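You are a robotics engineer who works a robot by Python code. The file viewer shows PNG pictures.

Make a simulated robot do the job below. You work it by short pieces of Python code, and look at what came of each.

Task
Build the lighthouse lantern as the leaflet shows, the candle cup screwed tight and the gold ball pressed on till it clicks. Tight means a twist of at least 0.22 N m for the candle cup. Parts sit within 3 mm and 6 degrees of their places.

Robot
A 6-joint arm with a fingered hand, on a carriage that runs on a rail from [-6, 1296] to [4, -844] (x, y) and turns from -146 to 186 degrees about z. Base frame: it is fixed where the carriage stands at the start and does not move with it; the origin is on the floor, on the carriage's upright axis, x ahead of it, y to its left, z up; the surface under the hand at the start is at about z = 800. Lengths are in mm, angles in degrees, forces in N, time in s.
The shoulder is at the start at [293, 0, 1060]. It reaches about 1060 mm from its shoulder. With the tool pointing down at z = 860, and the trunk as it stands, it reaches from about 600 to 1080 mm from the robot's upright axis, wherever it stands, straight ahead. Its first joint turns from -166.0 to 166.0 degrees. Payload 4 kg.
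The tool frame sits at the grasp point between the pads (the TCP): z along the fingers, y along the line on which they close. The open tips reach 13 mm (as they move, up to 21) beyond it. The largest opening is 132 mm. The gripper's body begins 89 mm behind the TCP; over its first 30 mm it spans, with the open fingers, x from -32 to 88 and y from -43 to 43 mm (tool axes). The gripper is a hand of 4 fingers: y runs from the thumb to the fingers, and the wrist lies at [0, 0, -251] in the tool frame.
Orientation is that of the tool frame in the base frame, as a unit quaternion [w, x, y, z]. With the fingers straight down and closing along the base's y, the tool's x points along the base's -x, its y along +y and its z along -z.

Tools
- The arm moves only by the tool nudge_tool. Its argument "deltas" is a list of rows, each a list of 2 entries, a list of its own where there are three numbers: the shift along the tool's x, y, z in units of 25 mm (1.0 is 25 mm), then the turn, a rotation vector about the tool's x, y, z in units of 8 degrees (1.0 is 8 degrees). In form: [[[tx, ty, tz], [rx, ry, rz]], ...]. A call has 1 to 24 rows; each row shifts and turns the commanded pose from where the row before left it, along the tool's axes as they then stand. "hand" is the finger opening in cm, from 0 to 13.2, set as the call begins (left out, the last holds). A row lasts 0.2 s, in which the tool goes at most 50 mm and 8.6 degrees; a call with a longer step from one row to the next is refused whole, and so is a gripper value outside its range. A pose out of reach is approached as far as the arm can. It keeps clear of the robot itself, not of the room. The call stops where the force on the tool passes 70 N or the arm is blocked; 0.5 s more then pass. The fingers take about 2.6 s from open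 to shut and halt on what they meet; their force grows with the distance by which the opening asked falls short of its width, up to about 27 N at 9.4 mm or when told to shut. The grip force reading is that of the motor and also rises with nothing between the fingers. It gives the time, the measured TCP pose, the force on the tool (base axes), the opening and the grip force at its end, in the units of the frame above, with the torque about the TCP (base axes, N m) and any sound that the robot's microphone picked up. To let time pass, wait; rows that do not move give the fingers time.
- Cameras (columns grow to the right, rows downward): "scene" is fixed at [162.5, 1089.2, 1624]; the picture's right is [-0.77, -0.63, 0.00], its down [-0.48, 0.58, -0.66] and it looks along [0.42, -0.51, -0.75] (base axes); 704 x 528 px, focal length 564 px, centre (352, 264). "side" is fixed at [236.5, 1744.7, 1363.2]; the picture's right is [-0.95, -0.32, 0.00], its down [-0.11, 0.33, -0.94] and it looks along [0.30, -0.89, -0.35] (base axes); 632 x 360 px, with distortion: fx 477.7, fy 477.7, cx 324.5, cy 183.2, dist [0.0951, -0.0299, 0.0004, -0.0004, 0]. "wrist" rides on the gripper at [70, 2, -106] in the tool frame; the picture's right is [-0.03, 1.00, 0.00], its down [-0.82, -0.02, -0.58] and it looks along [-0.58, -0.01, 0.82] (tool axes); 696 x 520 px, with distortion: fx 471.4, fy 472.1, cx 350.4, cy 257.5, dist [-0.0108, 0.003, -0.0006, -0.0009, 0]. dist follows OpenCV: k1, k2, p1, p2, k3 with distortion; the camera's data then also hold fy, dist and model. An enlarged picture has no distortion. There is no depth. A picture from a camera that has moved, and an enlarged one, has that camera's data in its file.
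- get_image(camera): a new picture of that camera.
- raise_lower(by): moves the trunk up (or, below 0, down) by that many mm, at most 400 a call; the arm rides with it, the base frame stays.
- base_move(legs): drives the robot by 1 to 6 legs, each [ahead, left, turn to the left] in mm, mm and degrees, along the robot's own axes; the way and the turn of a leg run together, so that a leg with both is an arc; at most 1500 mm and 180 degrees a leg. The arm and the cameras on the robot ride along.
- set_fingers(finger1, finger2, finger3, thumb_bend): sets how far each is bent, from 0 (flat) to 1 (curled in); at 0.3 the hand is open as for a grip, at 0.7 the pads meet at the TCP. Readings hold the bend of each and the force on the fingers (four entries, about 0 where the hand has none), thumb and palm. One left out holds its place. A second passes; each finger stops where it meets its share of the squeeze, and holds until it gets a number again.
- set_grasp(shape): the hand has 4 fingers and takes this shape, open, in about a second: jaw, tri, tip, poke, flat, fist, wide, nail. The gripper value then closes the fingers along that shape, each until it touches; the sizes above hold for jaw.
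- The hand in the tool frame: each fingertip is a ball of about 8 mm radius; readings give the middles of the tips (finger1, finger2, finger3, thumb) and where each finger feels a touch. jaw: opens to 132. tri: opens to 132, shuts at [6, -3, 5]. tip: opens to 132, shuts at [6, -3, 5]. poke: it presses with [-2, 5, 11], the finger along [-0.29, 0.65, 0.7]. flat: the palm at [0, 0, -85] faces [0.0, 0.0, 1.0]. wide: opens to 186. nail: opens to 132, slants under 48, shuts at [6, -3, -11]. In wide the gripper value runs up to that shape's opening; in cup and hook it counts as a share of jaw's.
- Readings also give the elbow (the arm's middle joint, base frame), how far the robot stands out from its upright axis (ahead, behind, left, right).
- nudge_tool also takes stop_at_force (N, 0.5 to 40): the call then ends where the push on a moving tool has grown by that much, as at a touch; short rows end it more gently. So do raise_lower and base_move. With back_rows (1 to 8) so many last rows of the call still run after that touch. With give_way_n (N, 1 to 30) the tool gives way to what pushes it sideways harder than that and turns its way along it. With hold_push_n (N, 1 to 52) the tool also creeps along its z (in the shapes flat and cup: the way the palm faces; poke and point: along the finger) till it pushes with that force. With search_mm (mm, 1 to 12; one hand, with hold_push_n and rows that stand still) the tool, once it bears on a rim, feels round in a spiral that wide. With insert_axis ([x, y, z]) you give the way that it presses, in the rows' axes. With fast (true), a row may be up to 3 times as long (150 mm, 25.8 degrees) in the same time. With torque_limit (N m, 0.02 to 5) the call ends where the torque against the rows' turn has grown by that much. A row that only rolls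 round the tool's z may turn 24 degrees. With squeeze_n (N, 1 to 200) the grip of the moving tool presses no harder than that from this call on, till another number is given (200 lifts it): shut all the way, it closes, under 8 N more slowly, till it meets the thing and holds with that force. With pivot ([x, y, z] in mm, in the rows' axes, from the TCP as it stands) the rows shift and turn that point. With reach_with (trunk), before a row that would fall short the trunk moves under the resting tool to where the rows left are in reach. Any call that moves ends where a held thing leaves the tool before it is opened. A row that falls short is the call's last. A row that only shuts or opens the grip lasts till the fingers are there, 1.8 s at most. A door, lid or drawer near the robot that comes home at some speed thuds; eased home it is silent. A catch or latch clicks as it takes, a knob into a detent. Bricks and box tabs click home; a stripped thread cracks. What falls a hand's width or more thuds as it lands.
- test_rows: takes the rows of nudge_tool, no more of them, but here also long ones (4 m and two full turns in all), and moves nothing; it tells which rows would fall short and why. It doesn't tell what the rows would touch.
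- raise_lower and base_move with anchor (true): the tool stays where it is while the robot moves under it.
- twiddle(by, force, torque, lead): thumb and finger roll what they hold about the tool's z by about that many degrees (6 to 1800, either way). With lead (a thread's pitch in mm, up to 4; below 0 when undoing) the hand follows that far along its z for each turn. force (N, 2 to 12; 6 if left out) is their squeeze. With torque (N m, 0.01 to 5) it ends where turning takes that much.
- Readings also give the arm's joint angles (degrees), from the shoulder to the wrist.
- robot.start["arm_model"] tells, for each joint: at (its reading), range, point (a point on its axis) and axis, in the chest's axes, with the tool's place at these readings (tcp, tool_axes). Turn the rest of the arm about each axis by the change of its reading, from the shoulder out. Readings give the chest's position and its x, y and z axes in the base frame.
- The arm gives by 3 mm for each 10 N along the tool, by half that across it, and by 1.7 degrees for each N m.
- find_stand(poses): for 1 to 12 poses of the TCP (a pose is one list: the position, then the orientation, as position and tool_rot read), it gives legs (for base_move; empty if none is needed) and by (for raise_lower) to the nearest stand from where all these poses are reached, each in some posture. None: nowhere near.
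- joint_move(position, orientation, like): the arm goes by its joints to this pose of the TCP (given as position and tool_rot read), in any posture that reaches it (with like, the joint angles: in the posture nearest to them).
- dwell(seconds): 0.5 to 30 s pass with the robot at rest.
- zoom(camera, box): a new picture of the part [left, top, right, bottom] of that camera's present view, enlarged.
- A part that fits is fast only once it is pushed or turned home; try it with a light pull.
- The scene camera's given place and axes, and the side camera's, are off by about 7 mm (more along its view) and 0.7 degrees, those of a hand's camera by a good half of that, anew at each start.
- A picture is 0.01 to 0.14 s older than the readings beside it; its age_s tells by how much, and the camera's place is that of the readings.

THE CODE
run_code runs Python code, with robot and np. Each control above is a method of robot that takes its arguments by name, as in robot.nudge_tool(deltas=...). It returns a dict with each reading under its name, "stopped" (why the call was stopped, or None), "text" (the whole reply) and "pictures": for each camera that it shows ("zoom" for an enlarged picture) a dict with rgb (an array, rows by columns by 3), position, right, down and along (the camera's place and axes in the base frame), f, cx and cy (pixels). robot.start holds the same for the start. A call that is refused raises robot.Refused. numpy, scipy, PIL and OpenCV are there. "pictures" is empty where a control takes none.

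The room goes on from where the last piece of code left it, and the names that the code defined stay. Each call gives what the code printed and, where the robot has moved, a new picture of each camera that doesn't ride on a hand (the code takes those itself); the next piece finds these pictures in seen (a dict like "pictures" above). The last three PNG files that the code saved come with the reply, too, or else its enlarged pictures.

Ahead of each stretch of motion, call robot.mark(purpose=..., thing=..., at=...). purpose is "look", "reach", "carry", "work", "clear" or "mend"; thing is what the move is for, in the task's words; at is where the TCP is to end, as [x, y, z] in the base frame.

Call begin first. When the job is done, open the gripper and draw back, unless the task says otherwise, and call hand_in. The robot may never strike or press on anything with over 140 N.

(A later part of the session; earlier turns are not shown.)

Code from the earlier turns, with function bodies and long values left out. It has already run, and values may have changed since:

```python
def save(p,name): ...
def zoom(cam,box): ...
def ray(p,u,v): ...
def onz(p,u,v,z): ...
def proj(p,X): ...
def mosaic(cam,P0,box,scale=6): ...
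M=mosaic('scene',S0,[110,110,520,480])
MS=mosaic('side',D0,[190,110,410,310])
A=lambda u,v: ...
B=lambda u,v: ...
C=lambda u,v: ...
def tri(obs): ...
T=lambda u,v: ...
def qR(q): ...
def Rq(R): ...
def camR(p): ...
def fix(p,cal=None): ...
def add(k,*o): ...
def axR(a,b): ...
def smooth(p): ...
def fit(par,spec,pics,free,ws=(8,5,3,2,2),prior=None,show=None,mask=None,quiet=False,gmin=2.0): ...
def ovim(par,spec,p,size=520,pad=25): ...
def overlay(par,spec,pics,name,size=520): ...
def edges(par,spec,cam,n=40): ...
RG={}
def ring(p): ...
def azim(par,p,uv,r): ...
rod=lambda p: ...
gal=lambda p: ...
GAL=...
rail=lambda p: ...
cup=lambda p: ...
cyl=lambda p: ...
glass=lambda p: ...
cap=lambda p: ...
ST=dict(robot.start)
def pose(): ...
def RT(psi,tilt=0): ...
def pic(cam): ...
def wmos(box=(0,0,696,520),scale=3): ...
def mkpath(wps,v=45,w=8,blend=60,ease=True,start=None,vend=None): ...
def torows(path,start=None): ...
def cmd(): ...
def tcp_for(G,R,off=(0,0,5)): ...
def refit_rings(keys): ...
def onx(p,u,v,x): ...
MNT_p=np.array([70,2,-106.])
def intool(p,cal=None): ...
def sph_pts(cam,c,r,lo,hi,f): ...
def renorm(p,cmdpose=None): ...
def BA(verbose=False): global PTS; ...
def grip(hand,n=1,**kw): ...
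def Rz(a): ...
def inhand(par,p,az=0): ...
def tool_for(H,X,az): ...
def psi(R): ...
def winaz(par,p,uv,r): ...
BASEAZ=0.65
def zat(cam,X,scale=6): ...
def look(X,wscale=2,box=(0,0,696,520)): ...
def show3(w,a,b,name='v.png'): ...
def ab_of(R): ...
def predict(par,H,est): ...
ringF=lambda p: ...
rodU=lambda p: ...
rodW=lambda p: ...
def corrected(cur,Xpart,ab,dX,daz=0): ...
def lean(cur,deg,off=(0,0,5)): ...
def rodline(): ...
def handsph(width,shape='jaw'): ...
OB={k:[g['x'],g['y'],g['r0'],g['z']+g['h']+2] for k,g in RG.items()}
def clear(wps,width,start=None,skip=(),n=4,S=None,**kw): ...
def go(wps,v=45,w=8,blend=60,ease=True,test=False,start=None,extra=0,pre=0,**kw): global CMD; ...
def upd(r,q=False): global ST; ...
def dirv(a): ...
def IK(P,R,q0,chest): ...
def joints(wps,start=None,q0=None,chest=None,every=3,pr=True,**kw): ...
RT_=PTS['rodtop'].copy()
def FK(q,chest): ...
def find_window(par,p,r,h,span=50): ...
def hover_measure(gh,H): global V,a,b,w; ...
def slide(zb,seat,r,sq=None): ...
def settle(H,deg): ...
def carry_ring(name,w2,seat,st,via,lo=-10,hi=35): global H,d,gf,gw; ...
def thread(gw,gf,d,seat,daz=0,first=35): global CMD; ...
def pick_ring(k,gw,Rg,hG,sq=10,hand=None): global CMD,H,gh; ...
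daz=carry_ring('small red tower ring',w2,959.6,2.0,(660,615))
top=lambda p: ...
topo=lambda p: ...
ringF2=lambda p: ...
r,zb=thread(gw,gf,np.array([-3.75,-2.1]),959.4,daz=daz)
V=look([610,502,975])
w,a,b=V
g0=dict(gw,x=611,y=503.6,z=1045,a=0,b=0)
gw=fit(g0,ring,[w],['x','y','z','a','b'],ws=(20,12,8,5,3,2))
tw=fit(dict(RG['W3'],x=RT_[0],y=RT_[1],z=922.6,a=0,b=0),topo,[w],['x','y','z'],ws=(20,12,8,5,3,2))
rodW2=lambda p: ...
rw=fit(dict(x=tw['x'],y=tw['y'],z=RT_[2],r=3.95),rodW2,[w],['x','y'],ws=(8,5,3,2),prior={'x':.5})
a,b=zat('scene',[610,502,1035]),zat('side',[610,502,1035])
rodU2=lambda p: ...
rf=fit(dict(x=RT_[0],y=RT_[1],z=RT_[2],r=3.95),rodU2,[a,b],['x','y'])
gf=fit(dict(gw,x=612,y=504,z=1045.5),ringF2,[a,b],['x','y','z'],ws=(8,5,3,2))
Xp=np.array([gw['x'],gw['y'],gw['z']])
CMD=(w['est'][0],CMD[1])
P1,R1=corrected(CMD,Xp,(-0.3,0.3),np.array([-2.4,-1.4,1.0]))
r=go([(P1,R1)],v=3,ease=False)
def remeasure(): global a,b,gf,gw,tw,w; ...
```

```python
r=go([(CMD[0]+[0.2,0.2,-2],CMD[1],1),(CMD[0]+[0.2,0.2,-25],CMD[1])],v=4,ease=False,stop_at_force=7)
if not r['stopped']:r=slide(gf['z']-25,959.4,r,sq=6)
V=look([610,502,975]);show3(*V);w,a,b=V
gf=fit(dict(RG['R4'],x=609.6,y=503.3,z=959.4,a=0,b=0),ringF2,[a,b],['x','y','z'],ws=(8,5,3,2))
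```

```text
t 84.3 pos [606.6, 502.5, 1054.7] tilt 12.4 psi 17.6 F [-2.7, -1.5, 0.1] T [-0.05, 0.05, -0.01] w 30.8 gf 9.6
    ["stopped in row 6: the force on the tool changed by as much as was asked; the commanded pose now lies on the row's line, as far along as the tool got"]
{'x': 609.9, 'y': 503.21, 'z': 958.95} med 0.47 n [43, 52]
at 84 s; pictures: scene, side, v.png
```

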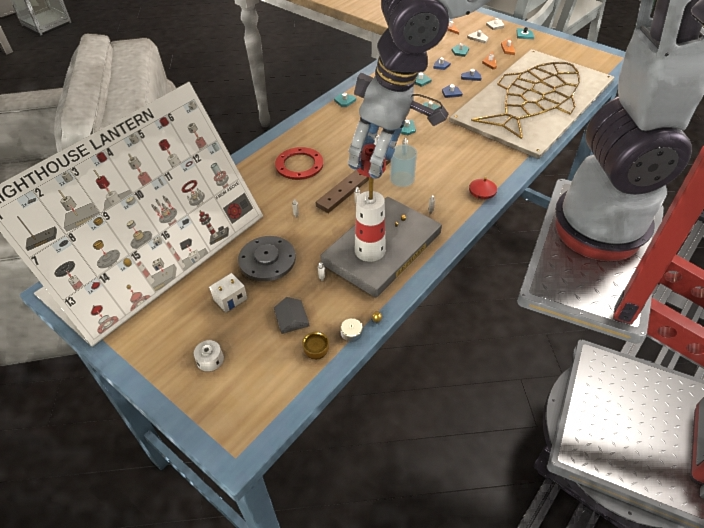

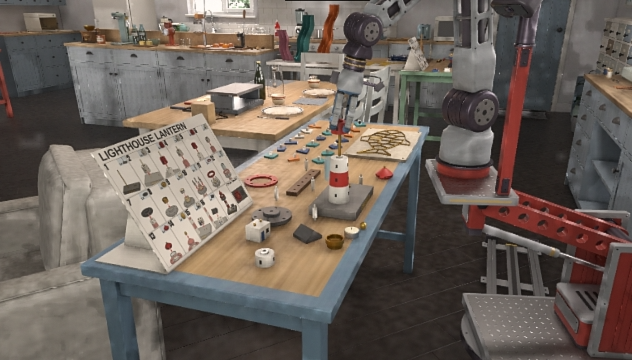

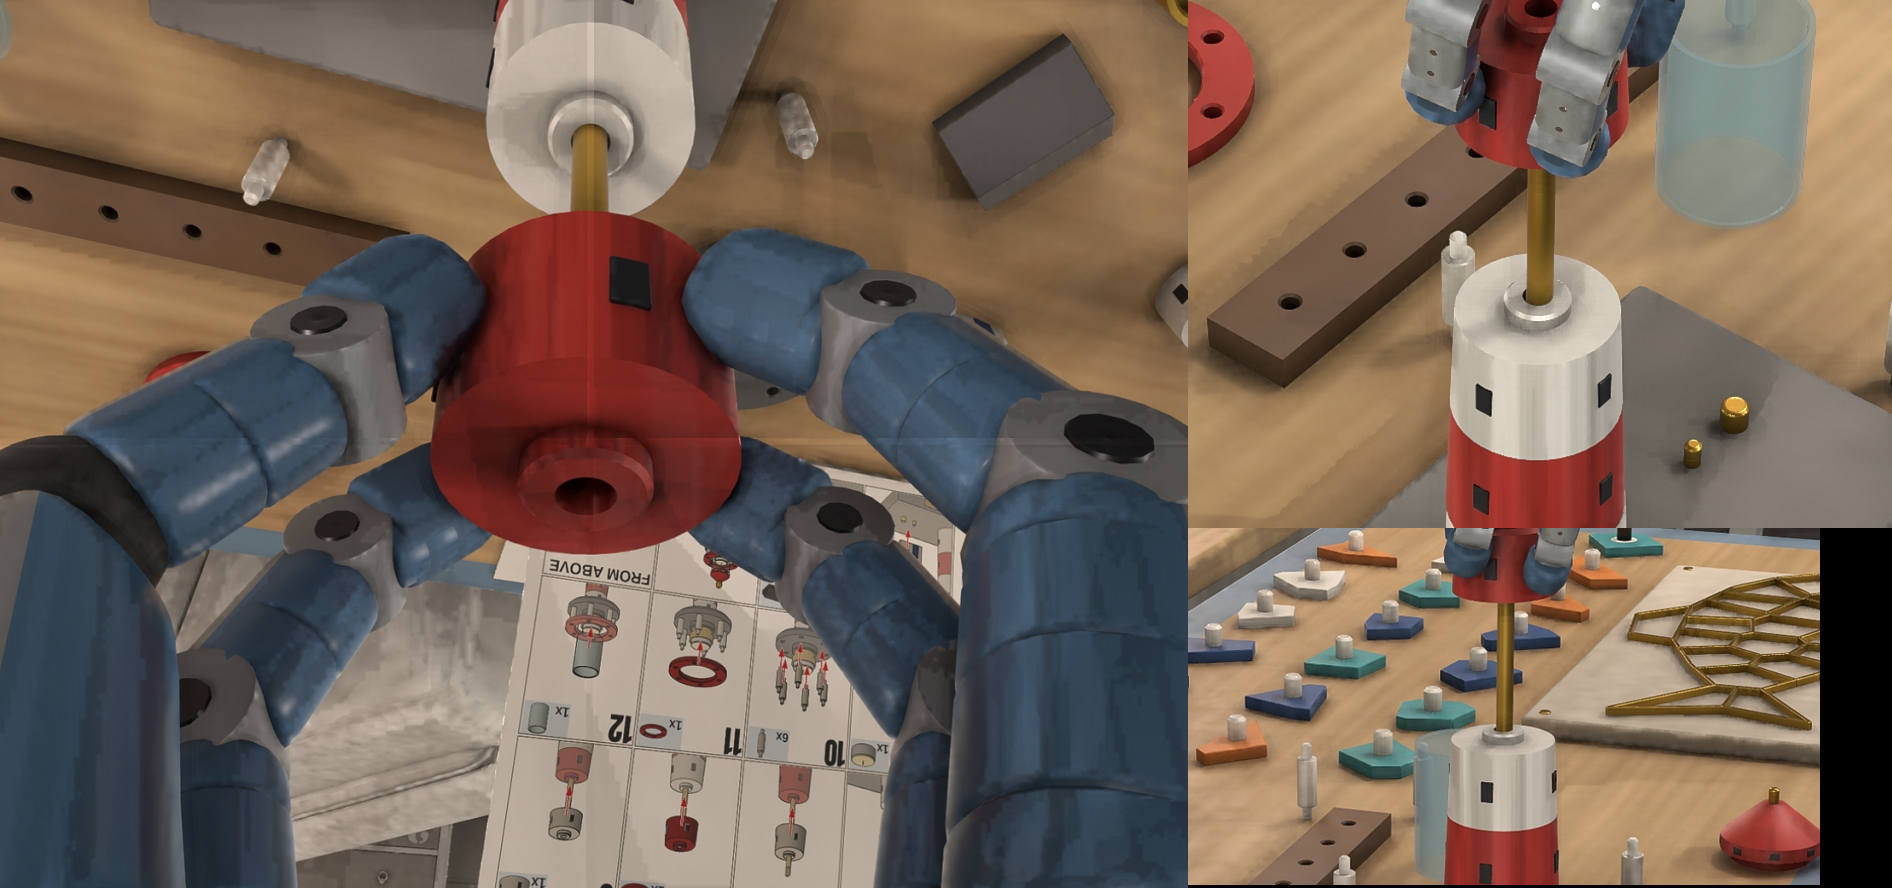

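```python
r['contact_force']=[-4.5,-2.5,0]
r=slide(1046.9-14.5,959.4,r,sq=6)
V=look([610,502,975]);show3(*V);w,a,b=V
gf=fit(dict(RG['R4'],x=609.6,y=503.3,z=959.4,a=0,b=0),ringF2,[a,b],['x','y','z'],ws=(8,5,3,2))
```

```text
t 87.3 pos [605.1, 502.4, 989.0] tilt 12.7 psi 17.6 F [0.4, -0.4, -1.1] T [0.0, -0.01, 0.01] w 31.9 gf 5.5
   err [-0.83  0.27 -0.7 ] [ 0.12 -0.03 -0.08] 7 rows
t 89.0 pos [606.4, 503.1, 980.7] tilt 12.7 psi 17.6 F [-0.3, 0.1, 1.3] T [-0.01, 0.02, -0.01] w 32.3 gf 6.0
    ["stopped in row 6: the force on the tool changed by as much as was asked; the commanded pose now lies on the row's line, as far along as the tool got"]
{'x': 609.11, 'y': 503.95, 'z': 959.49} med 0.21 n [58, 46]
at 89 s; pictures: scene, side, v.png
```

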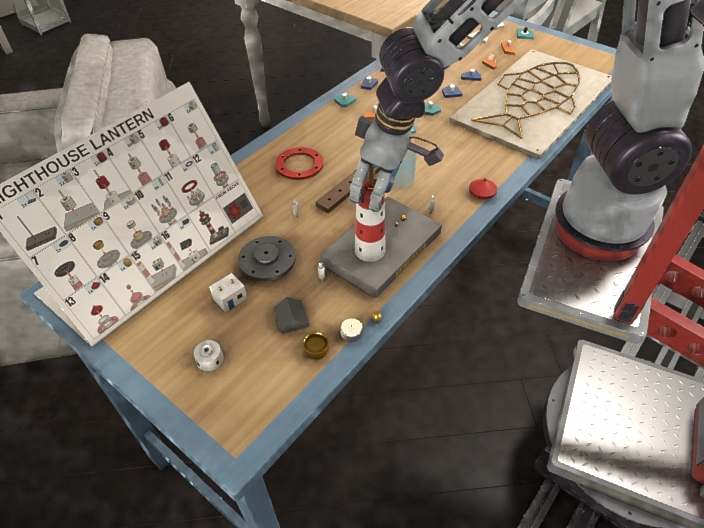

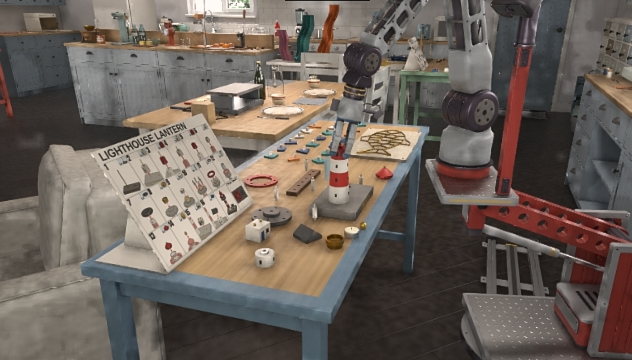

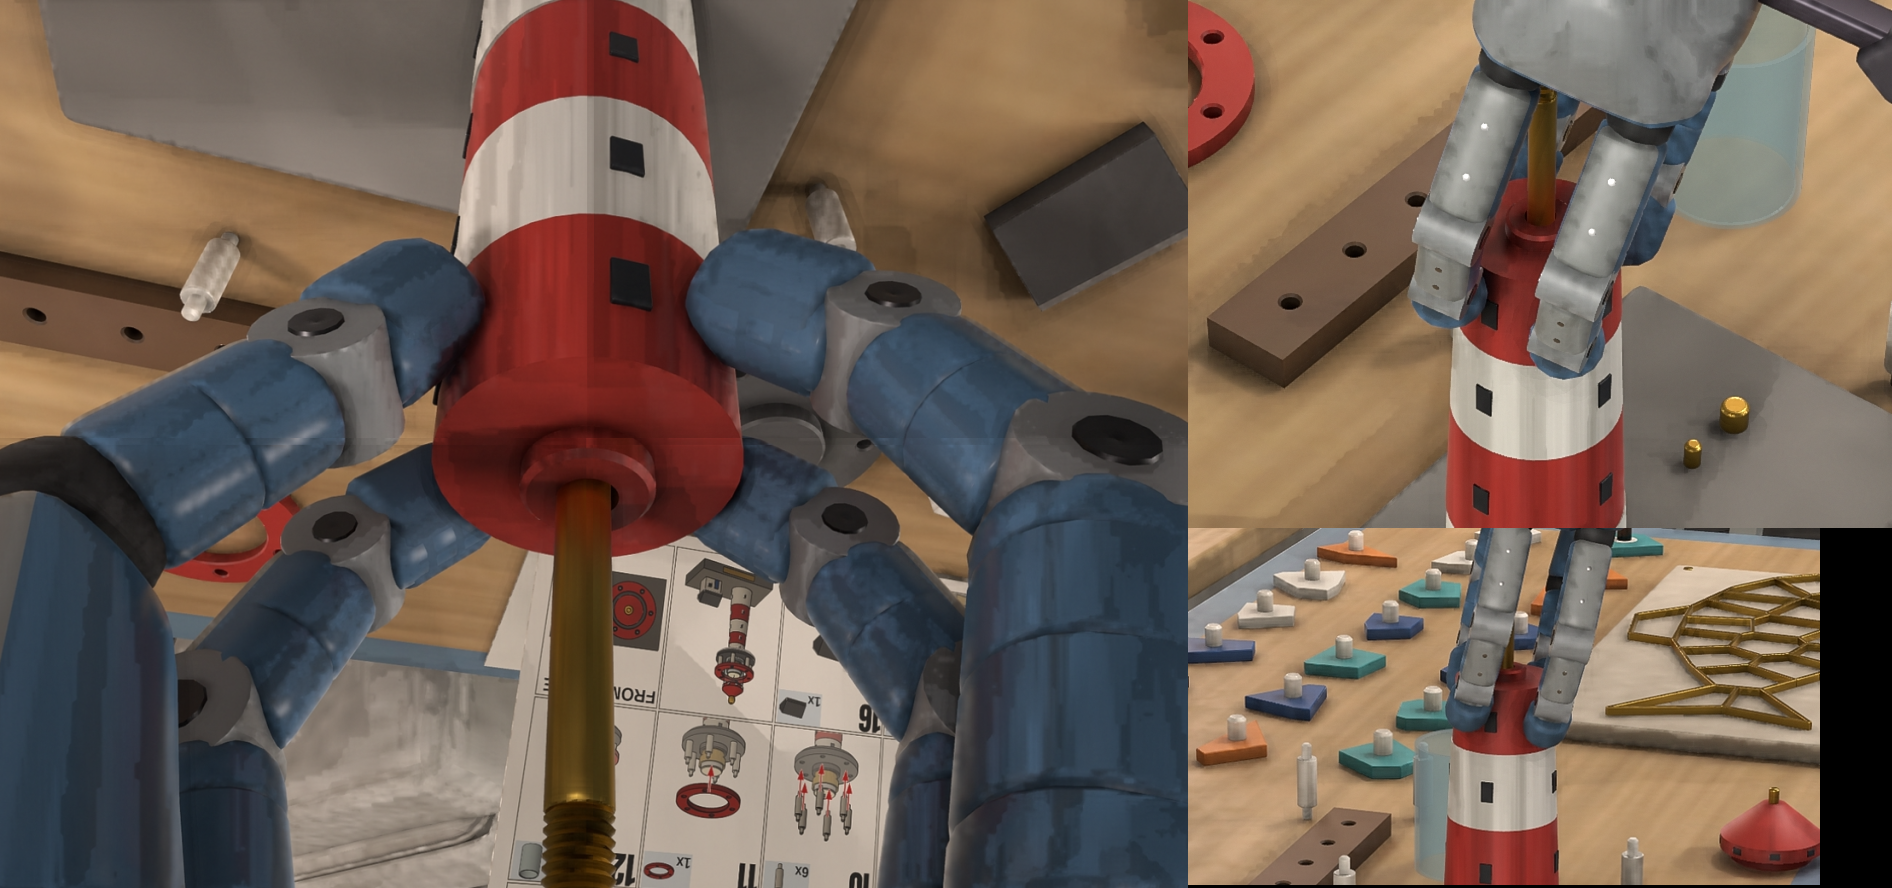

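```python
zt=zoom('wrist',[270,440,410,520]);save(zt,'th.png');THW=w
CMD=(w['est'][0],CMD[1]);OB.pop('R4');OB['W1']=[*RT_[:2],25,990]
g=RG['W5'];Rg=RT(16,0);Pg=tcp_for([g['x'],g['y'],g['z']+16],Rg)
wps=[(CMD[0]+[0,0,115],CMD[1],20),([645,700,1040],RT(17,5),100),(Pg+[0,0,40],Rg)]
clear(wps+[(Pg,Rg)],60,n=5);t=go(wps+[(Pg,Rg)],test=True);print(t);joints(wps+[(Pg,Rg)])
assert 'every row' in t
robot.mark(purpose='clear',thing='small red tower ring',at=wps[0][0].tolist())
r=grip(6.0)
robot.mark(purpose='reach',thing='smallest white tower ring',at=Pg.tolist())
r=go(wps)
V=look([g['x'],g['y'],830]);show3(*V);w,a,b=V
gw=fit(g,ring,[w],['x','y','z'],ws=(30,20,12,8,5,3,2));print(g['x'],g['y'],g['z'],w['est'][0])
```

```text
clear W1 (5.3, [607.0, 503.0, 987.0], [-18.0, -38.0, 5.0])
  clear table (6.5, [680.0, 856.0, 822.0], [18.0, 38.0, 5.0])
  clear W5 (8.8, [680.0, 856.0, 822.0], [18.0, -38.0, 5.0])
  clear rodtop (14.8, [617.0, 556.0, 1081.0], [18.0, -38.0, 5.0])
  clear house (41.2, [680.0, 856.0, 834.0], [-18.0, -48.0, -17.0])
15 rows: every row is in reach
 min [-43.   0.   0.  51. -10.  36. -58.   0.] max [-30.  65.   0. 127.  -0.  65. -48.   0.] step [1. 3. 0. 4. 1. 4. 1.] end [-43.  65.   0.  51.  -0.  64. -48.]
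t 90.4 pos [606.4, 503.2, 980.5] tilt 12.7 psi 17.6 F [0.7, 0.4, -0.7] T [0.0, 0.01, 0.0] w 59.6 gf 0.0
    ['mean force: [0.07, -0.22, 0.36]']
    [0.0, 0.0, 0.0, 0.0, 0.1, 0.0] [[17.7, 37.4, 4.9], [-17.9, 38.3, 5.3], [-17.3, -36.9, 4.6], [19.5, -37.4, 5.1]]
t 93.8 pos [681.4, 857.5, 863.6] tilt 0.2 psi 15.7 F [0.1, 0.0, -0.5] T [0.01, -0.01, -0.01] w 59.7 gf 0.1
   err [1.28 1.42 1.62] [ 0.23  0.03 -0.26] 14 rows
{'x': 680.94, 'y': 855.93, 'z': 799.38} med 0.17 n [118]
680.120416058664 856.0782279632306 800.9845374231685 [681.05 857.12 862.9 ]
at 94 s; pictures: scene, side, th.png, v.png
```

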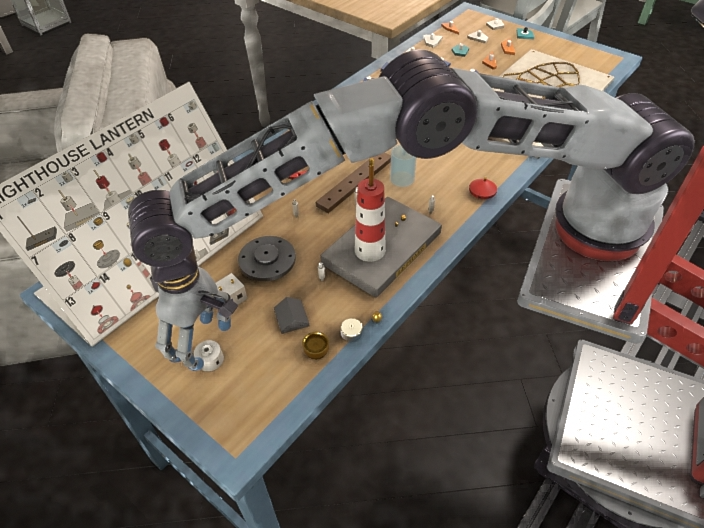

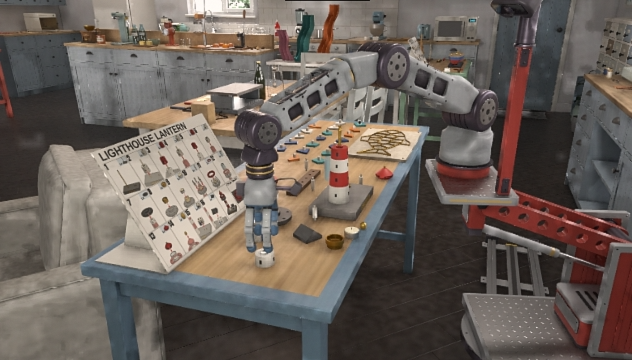

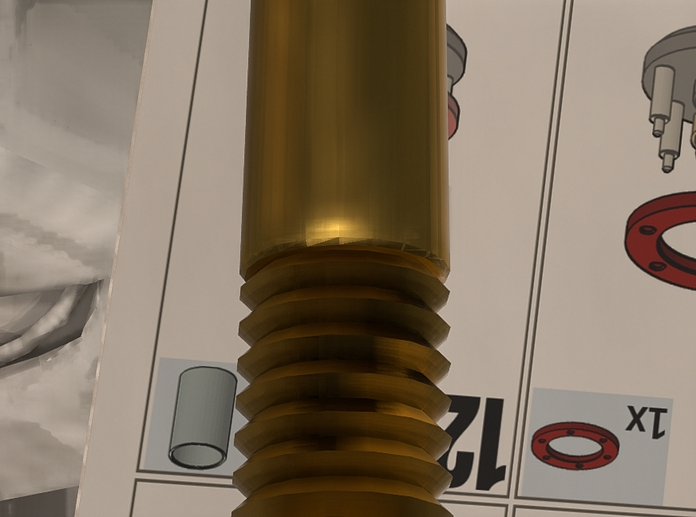

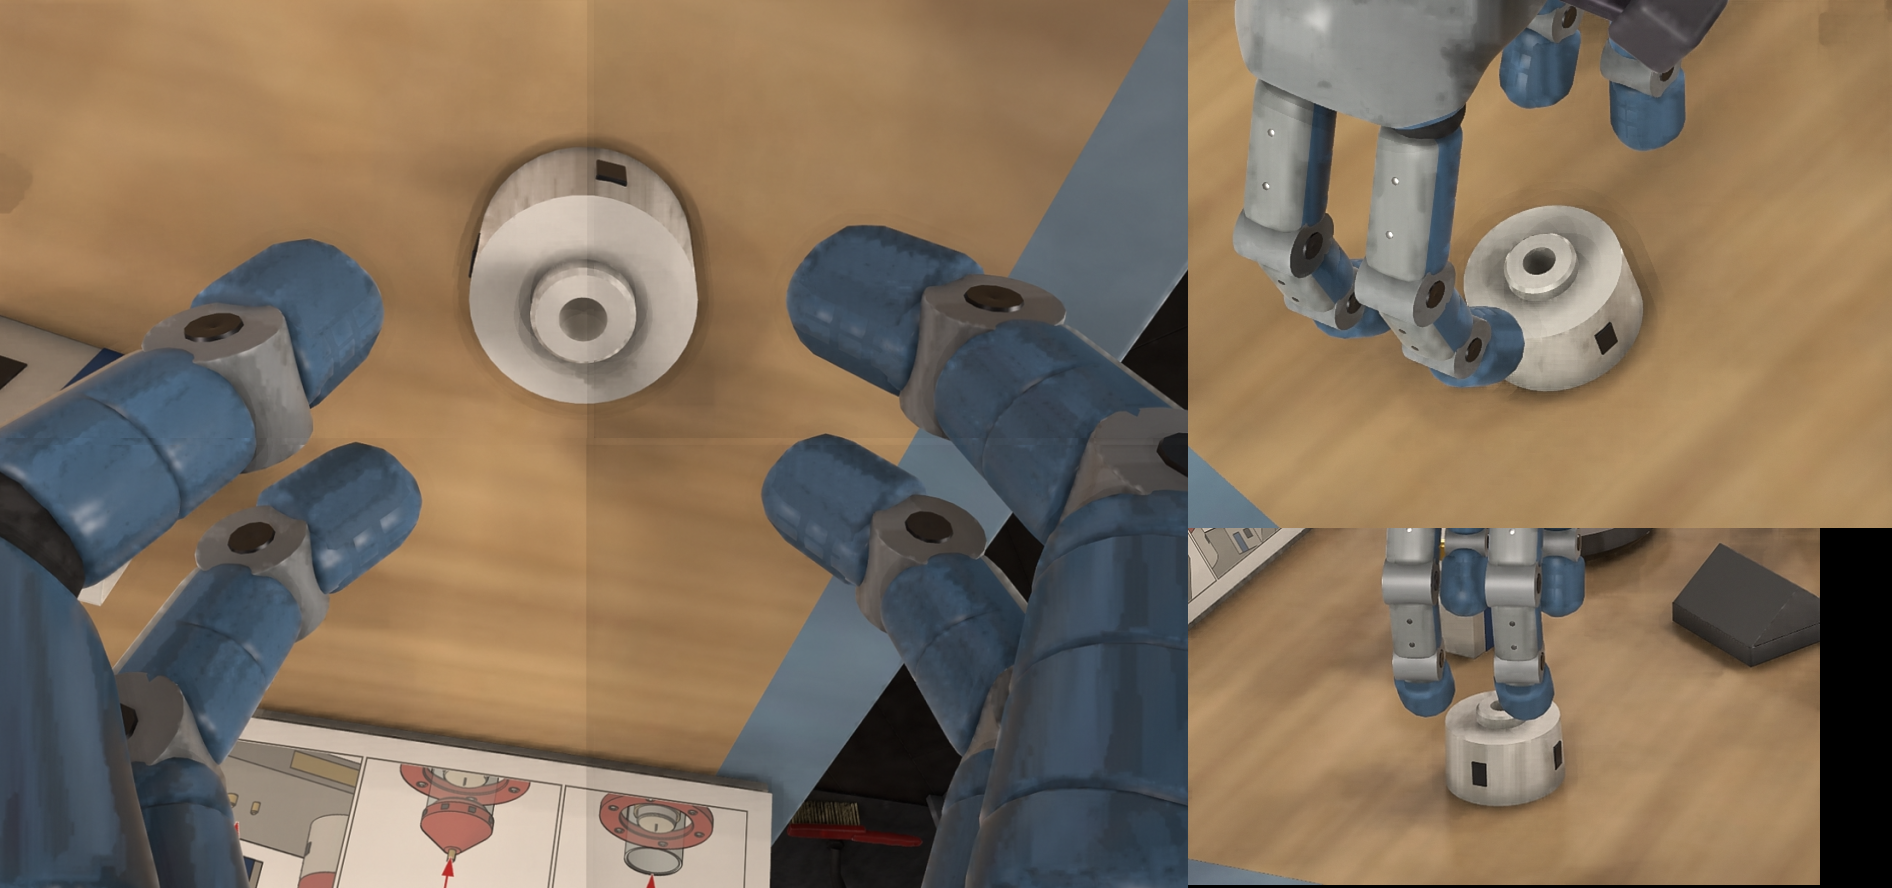

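```python
AX=np.array([609.5,503.3])
w2=pick_ring('W5',gw,Rg,15.5)
az=find_window(gh,w2,23.2,13.4);print(az);H=inhand(gh,w2,az[0])
Pt,Rt=tool_for(H,[*AX,RT_[2]+7],180+BASEAZ);print(Pt,psi(Rt))
wps=[(CMD[0]+[0,0,100],CMD[1],70),([632,600,Pt[2]+28],Rt,50),(Pt+[0,0,26],Rt,20),(Pt,Rt)]
t=go(wps,test=True);print(t);assert 'every row' in t and abs(psi(Rt)-15)<8
robot.mark(purpose='carry',thing='smallest white tower ring',at=(Pt-[0,0,66]).tolist())
go(wps)
V=look([*AX,1050]);show3(*V);w,a,b=V
gw=fit(predict(gh,H,w['est']),ring,[w],['x','y','z','a','b'],ws=(12,8,5,3,2))
gf=fit(gw,ringF2,[a,b],['x','y','z'],ws=(10,8,5,3,2))
save(np.hstack([ovim(gw,ring,w,600),ovim(gf,ringF2,a,600,pad=45),ovim(gf,ringF2,b,600,pad=45)]),'o.png')
print(find_window(gw,w,23.2,13.4))
```

```text
t 95.1 pos [679.0, 854.9, 821.3] tilt 0.2 psi 15.7 F [0.6, 0.5, -0.3] T [-0.01, 0.01, 0.04] w 59.7 gf 0.2
   err [-1.94 -1.03  1.42] [ 0.23  0.03 -0.26] 5 rows
t 97.0 pos [678.7, 855.7, 820.2] tilt 0.2 psi 15.7 F [0.3, -0.5, 0.2] T [-0.01, -0.04, -0.02] w 26.9 gf 7.5
    ['mean force: [-0.1, -0.07, -0.02]']
    [5.1, 4.4, 5.0, 0.1, 4.9, 0.1] [[17.6, 19.6, 5.3], [-17.7, 21.3, 4.6], [-18.3, -21.3, 4.5], [19.2, -21.1, 5.4]]
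{'x': 681.79, 'y': 855.79, 'z': 800.67, 'a': 0.11, 'b': 0.05} med 0.18 n [112]
(-177.96717165492873, 0.76)
[ 607.84  503.51 1075.89] 14.36654986598445
14 rows: every row is in reach
t 100.2 pos [608.7, 502.4, 1074.9] tilt 0.2 psi 14.4 F [-0.3, 0.5, 0.0] T [0.01, 0.0, 0.0] w 27.5 gf 7.1
   err [ 0.86 -1.11 -0.99] [ 0.18  0.01 -0.  ] 14 rows
{'x': 611.31, 'y': 502.68, 'z': 1056.67, 'a': 0.36, 'b': -0.53} med 0.33 n [107]
{'x': 611.16, 'y': 502.68, 'z': 1057.19} med 0.44 n [52, 58]
(-178.02750027123292, 0.99)
at 100 s; pictures: scene, side, v.png, o.png
```

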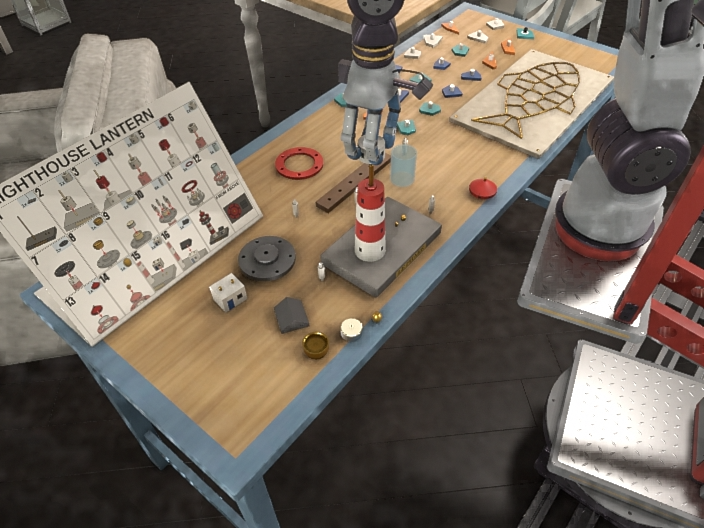

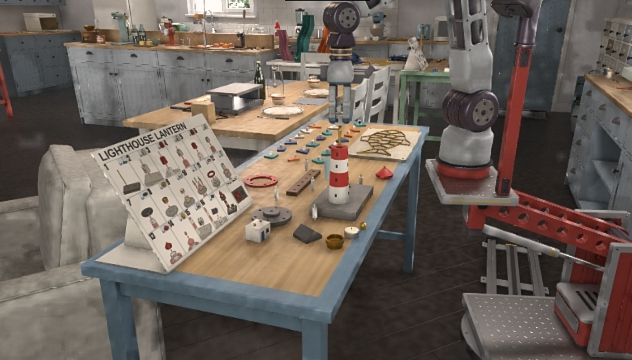

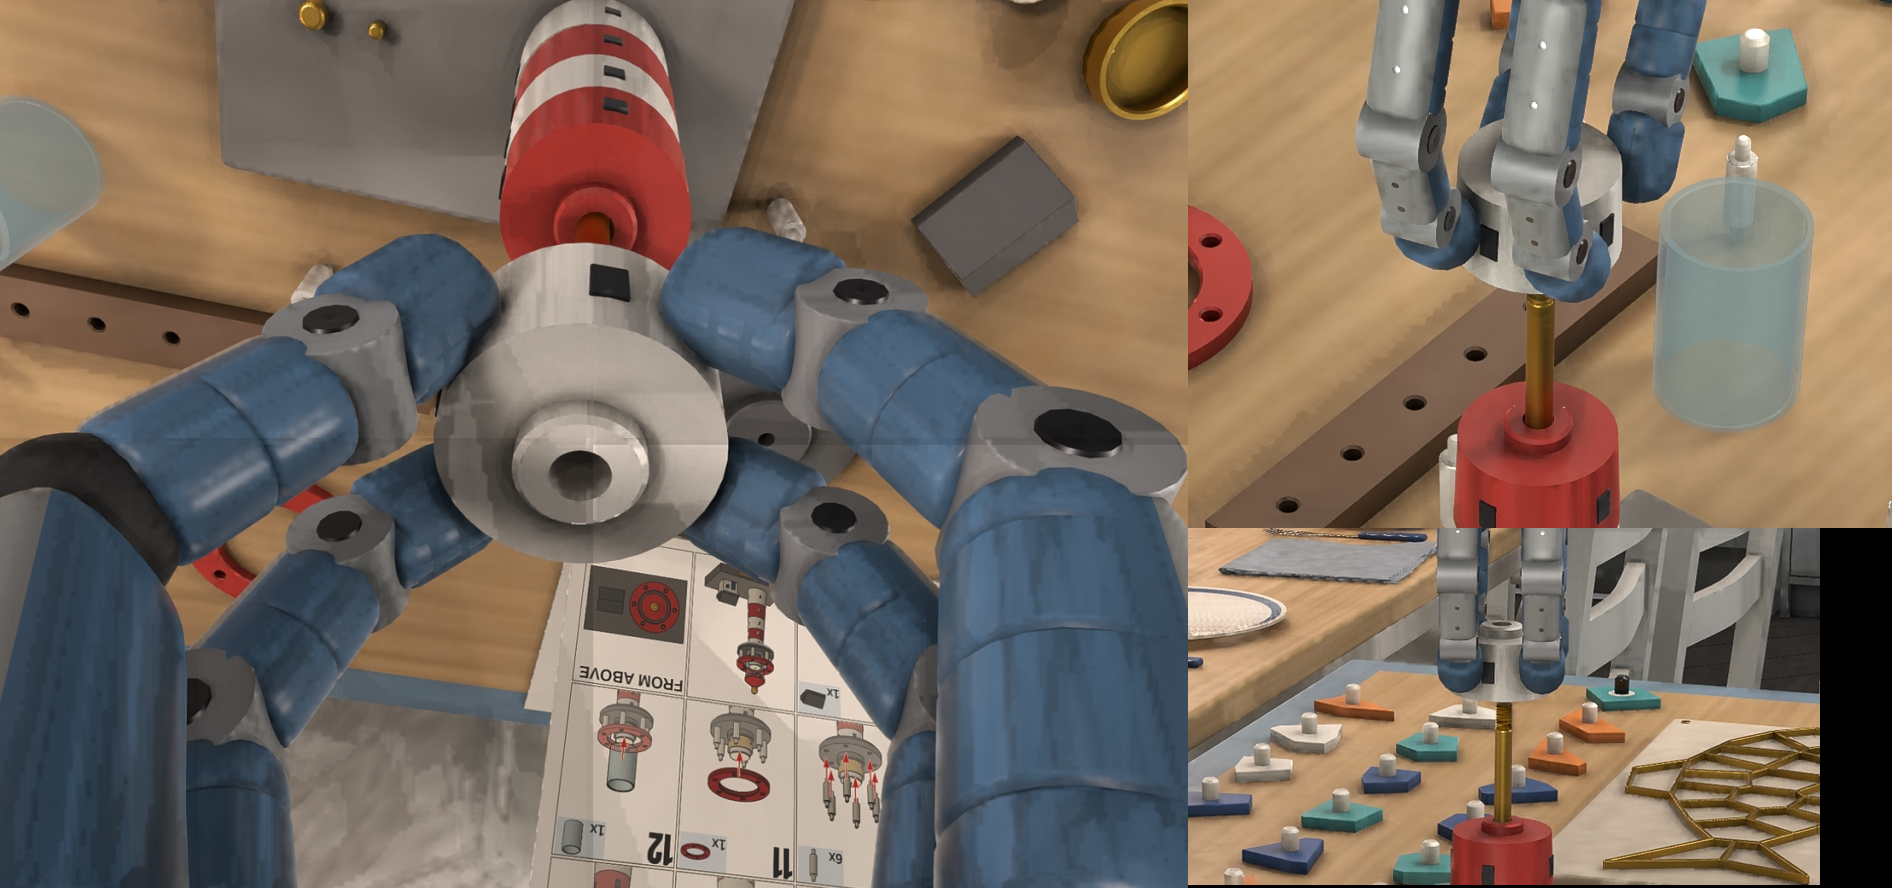

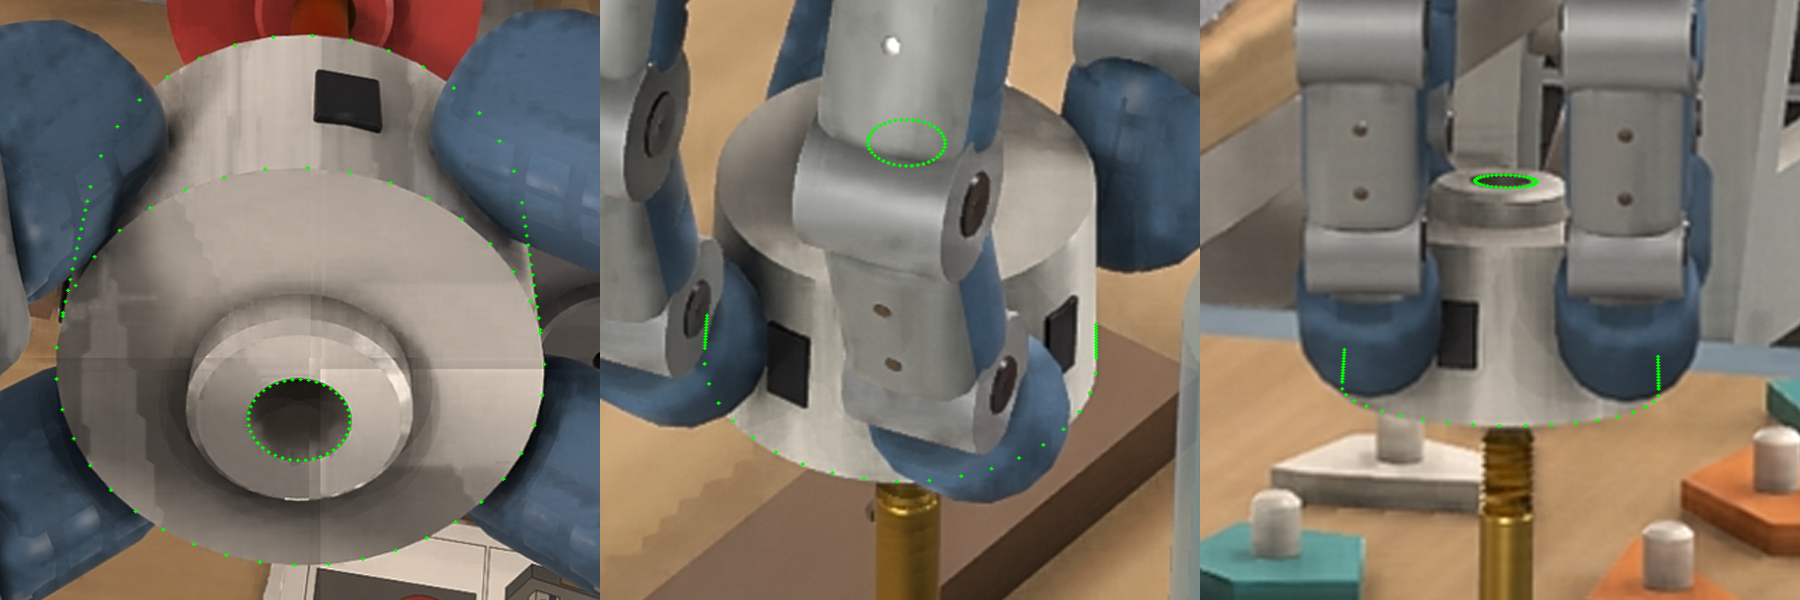

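```python
topw=lambda p:[('c',p['h'],p['r1'],(-110,110)),('c',0,p['r0'],(-70,70))]
tw=fit(dict(RG['R4'],x=AX[0],y=AX[1],z=959.5,a=0,b=0),topw,[w],['x','y','z'],ws=(12,8,5,3,2))
tf=fit(dict(RG['R4'],x=AX[0],y=AX[1],z=959.5,a=0,b=0),ring,[zat('scene',[*AX,980]),zat('side',[*AX,980])],['x','y','z'])
dw_=np.array([gw['x']-tw['x'],gw['y']-tw['y']]);df=np.array([gf['x']-tf['x'],gf['y']-tf['y']]);print(dw_,df)
assert np.linalg.norm(dw_-df)<1.0
d=(dw_+df)/2+[0,.45]
r,zb=thread(gw,gf,d,990.2,daz=-1.2,first=28)
if not r['stopped']:r=slide(zb,990.2,r,sq=6)
V=look([610,502,1005]);show3(*V);w,a,b=V
gf=fit(dict(RG['W5'],x=609.6,y=503.3,z=990.2,a=0,b=0),ringF2,[a,b],['x','y','z'],ws=(8,5,3,2))
```

```text
{'x': 609.18, 'y': 504.15, 'z': 959.0} med 0.1 n [40]
{'x': 609.1, 'y': 503.86, 'z': 959.53} med 0.25 n [110, 109]
[ 2.14 -1.47] [ 2.07 -1.18]
t 102.1 pos [606.6, 503.5, 1045.0] tilt 0.8 psi 13.3 F [0.4, 0.9, 0.3] T [0.0, 0.0, -0.02] w 27.5 gf 7.7
   err [-0.28 -0.87  0.16] [-0.12  0.09  0.16] 7 rows
t 103.7 pos [607.7, 503.9, 1017.0] tilt 0.8 psi 13.3 F [-0.2, 0.1, -1.0] T [-0.03, 0.0, 0.0] w 29.2 gf 4.3
   err [ 0.82 -0.47  0.58] [-0.12  0.09  0.16] 3 rows
t 105.3 pos [605.8, 502.9, 1008.9] tilt 0.8 psi 13.3 F [-0.4, 1.7, 0.0] T [0.0, -0.05, -0.01] w 28.7 gf 4.9
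    ["stopped in row 6: the force on the tool changed by as much as was asked; the commanded pose now lies on the row's line, as far along as the tool got"]
{'x': 609.01, 'y': 503.69, 'z': 990.6} med 0.46 n [60, 54]
at 105 s; pictures: scene, side, v.png
```

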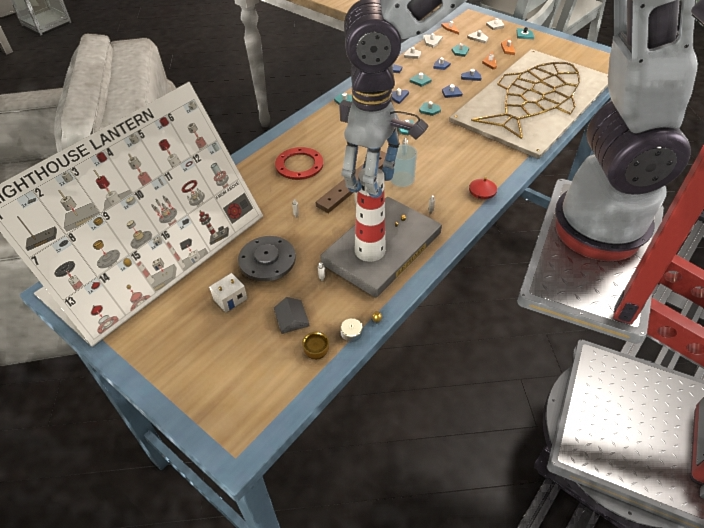

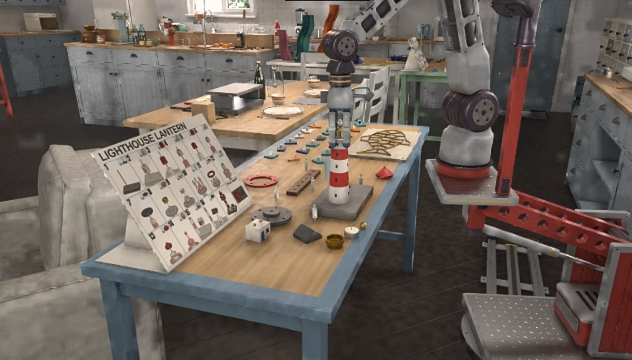

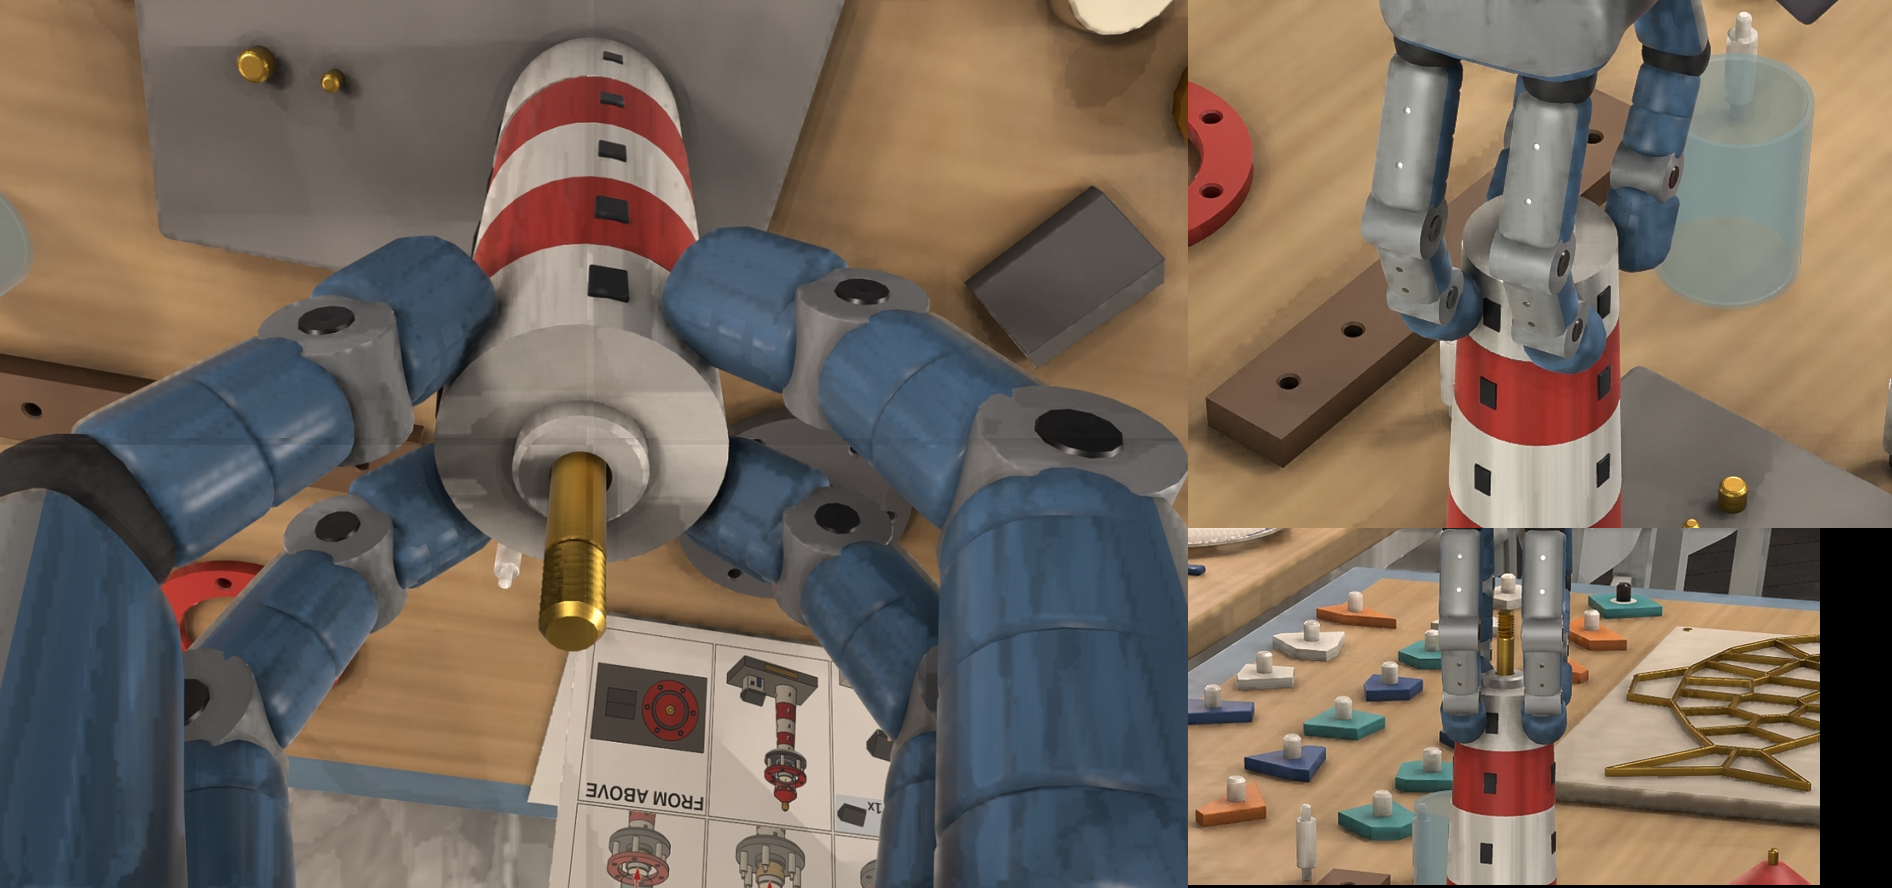

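```python
CMD=(w['est'][0],CMD[1]);OB.pop('W5');OB['W1']=[*AX,24,1016]
GAL=fit(dict(GAL,x=764.3,y=633.5,z=816.8),gal,[M,MS],['x','y','z','ph'])
g=GAL;Rg=RT(52,0);Pg=tcp_for([g['x'],g['y'],g['z']-4.5],Rg)
wps=[(CMD[0]+[0,0,85],CMD[1],25),([745,615,1050],RT(38,0),70),(Pg+[0,0,45],Rg)]
clear(wps+[(Pg,Rg)],126,n=7);t=go(wps+[(Pg,Rg)],test=True);print(t);joints(wps+[(Pg,Rg)])
assert 'every row' in t
robot.mark(purpose='clear',thing='smallest white tower ring',at=wps[0][0].tolist())
r=grip(5.8)
robot.mark(purpose='reach',thing='grey gallery',at=Pg.tolist())
r=go(wps,hand=12.6)
V=look([g['x'],g['y'],830]);show3(*V);w,a,b=V
gw=fit(g,gal,[w],['x','y','z','ph'],ws=(20,12,8,5,3,2),show='o.png');print(g['x'],g['y'],g['z'],w['est'][0])
```

```text
{'x': 764.36, 'y': 633.47, 'z': 816.75, 'ph': 40.8} med 0.25 n [178, 189]
  clear table (1.7, [764.0, 633.0, 817.0], [18.0, 71.0, 5.0])
  clear gal (7.3, [764.0, 633.0, 817.0], [18.0, 71.0, -2.0])
  clear house (17.7, [764.0, 633.0, 817.0], [-18.0, 71.0, -17.0])
  clear roof (29.5, [764.0, 633.0, 817.0], [18.0, 71.0, -10.0])
  clear W1 (37.9, [606.0, 503.0, 1015.0], [-18.0, -71.0, -2.0])
  clear rodtop (41.7, [606.0, 503.0, 1015.0], [-18.0, -50.0, -60.0])
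  clear p4 (55.6, [763.0, 633.0, 859.0], [18.0, -71.0, 5.0])
13 rows: every row is in reach
 min [ -27.    7.    0.   84.   -0.   45. -101.    0.] max [-26.  49.   0. 117.   0.  65. -61.   0.] step [0. 3. 0. 4. 0. 3. 3.] end [ -26.   49.    0.   86.   -0.   45. -101.]
t 106.7 pos [605.9, 502.8, 1008.8] tilt 0.8 psi 13.3 F [-0.2, 0.6, 0.8] T [0.0, 0.01, 0.02] w 57.7 gf 0.0
    ['mean force: [0.01, 0.05, 0.67]']
    [0.0, 0.1, 0.1, 0.0, 0.0, 0.1] [[18.1, 36.4, 5.2], [-18.5, 35.8, 5.0], [-17.8, -37.3, 4.8], [19.3, -37.1, 4.9]]
t 109.6 pos [763.9, 633.2, 862.5] tilt 0.3 psi 52.1 F [0.4, -0.4, 0.2] T [0.0, -0.02, -0.01] w 125.7 gf 0.0
   err [-0.46 -0.27  0.25] [-0.31  0.11  0.05] 12 rows
{'x': 764.78, 'y': 634.44, 'z': 817.47, 'ph': 40.14} med 0.34 n [162]
764.3595338731046 633.4708169766974 816.7484181056885 [764.61 633.39 862.05]
at 110 s; pictures: scene, side, v.png, o.png
```

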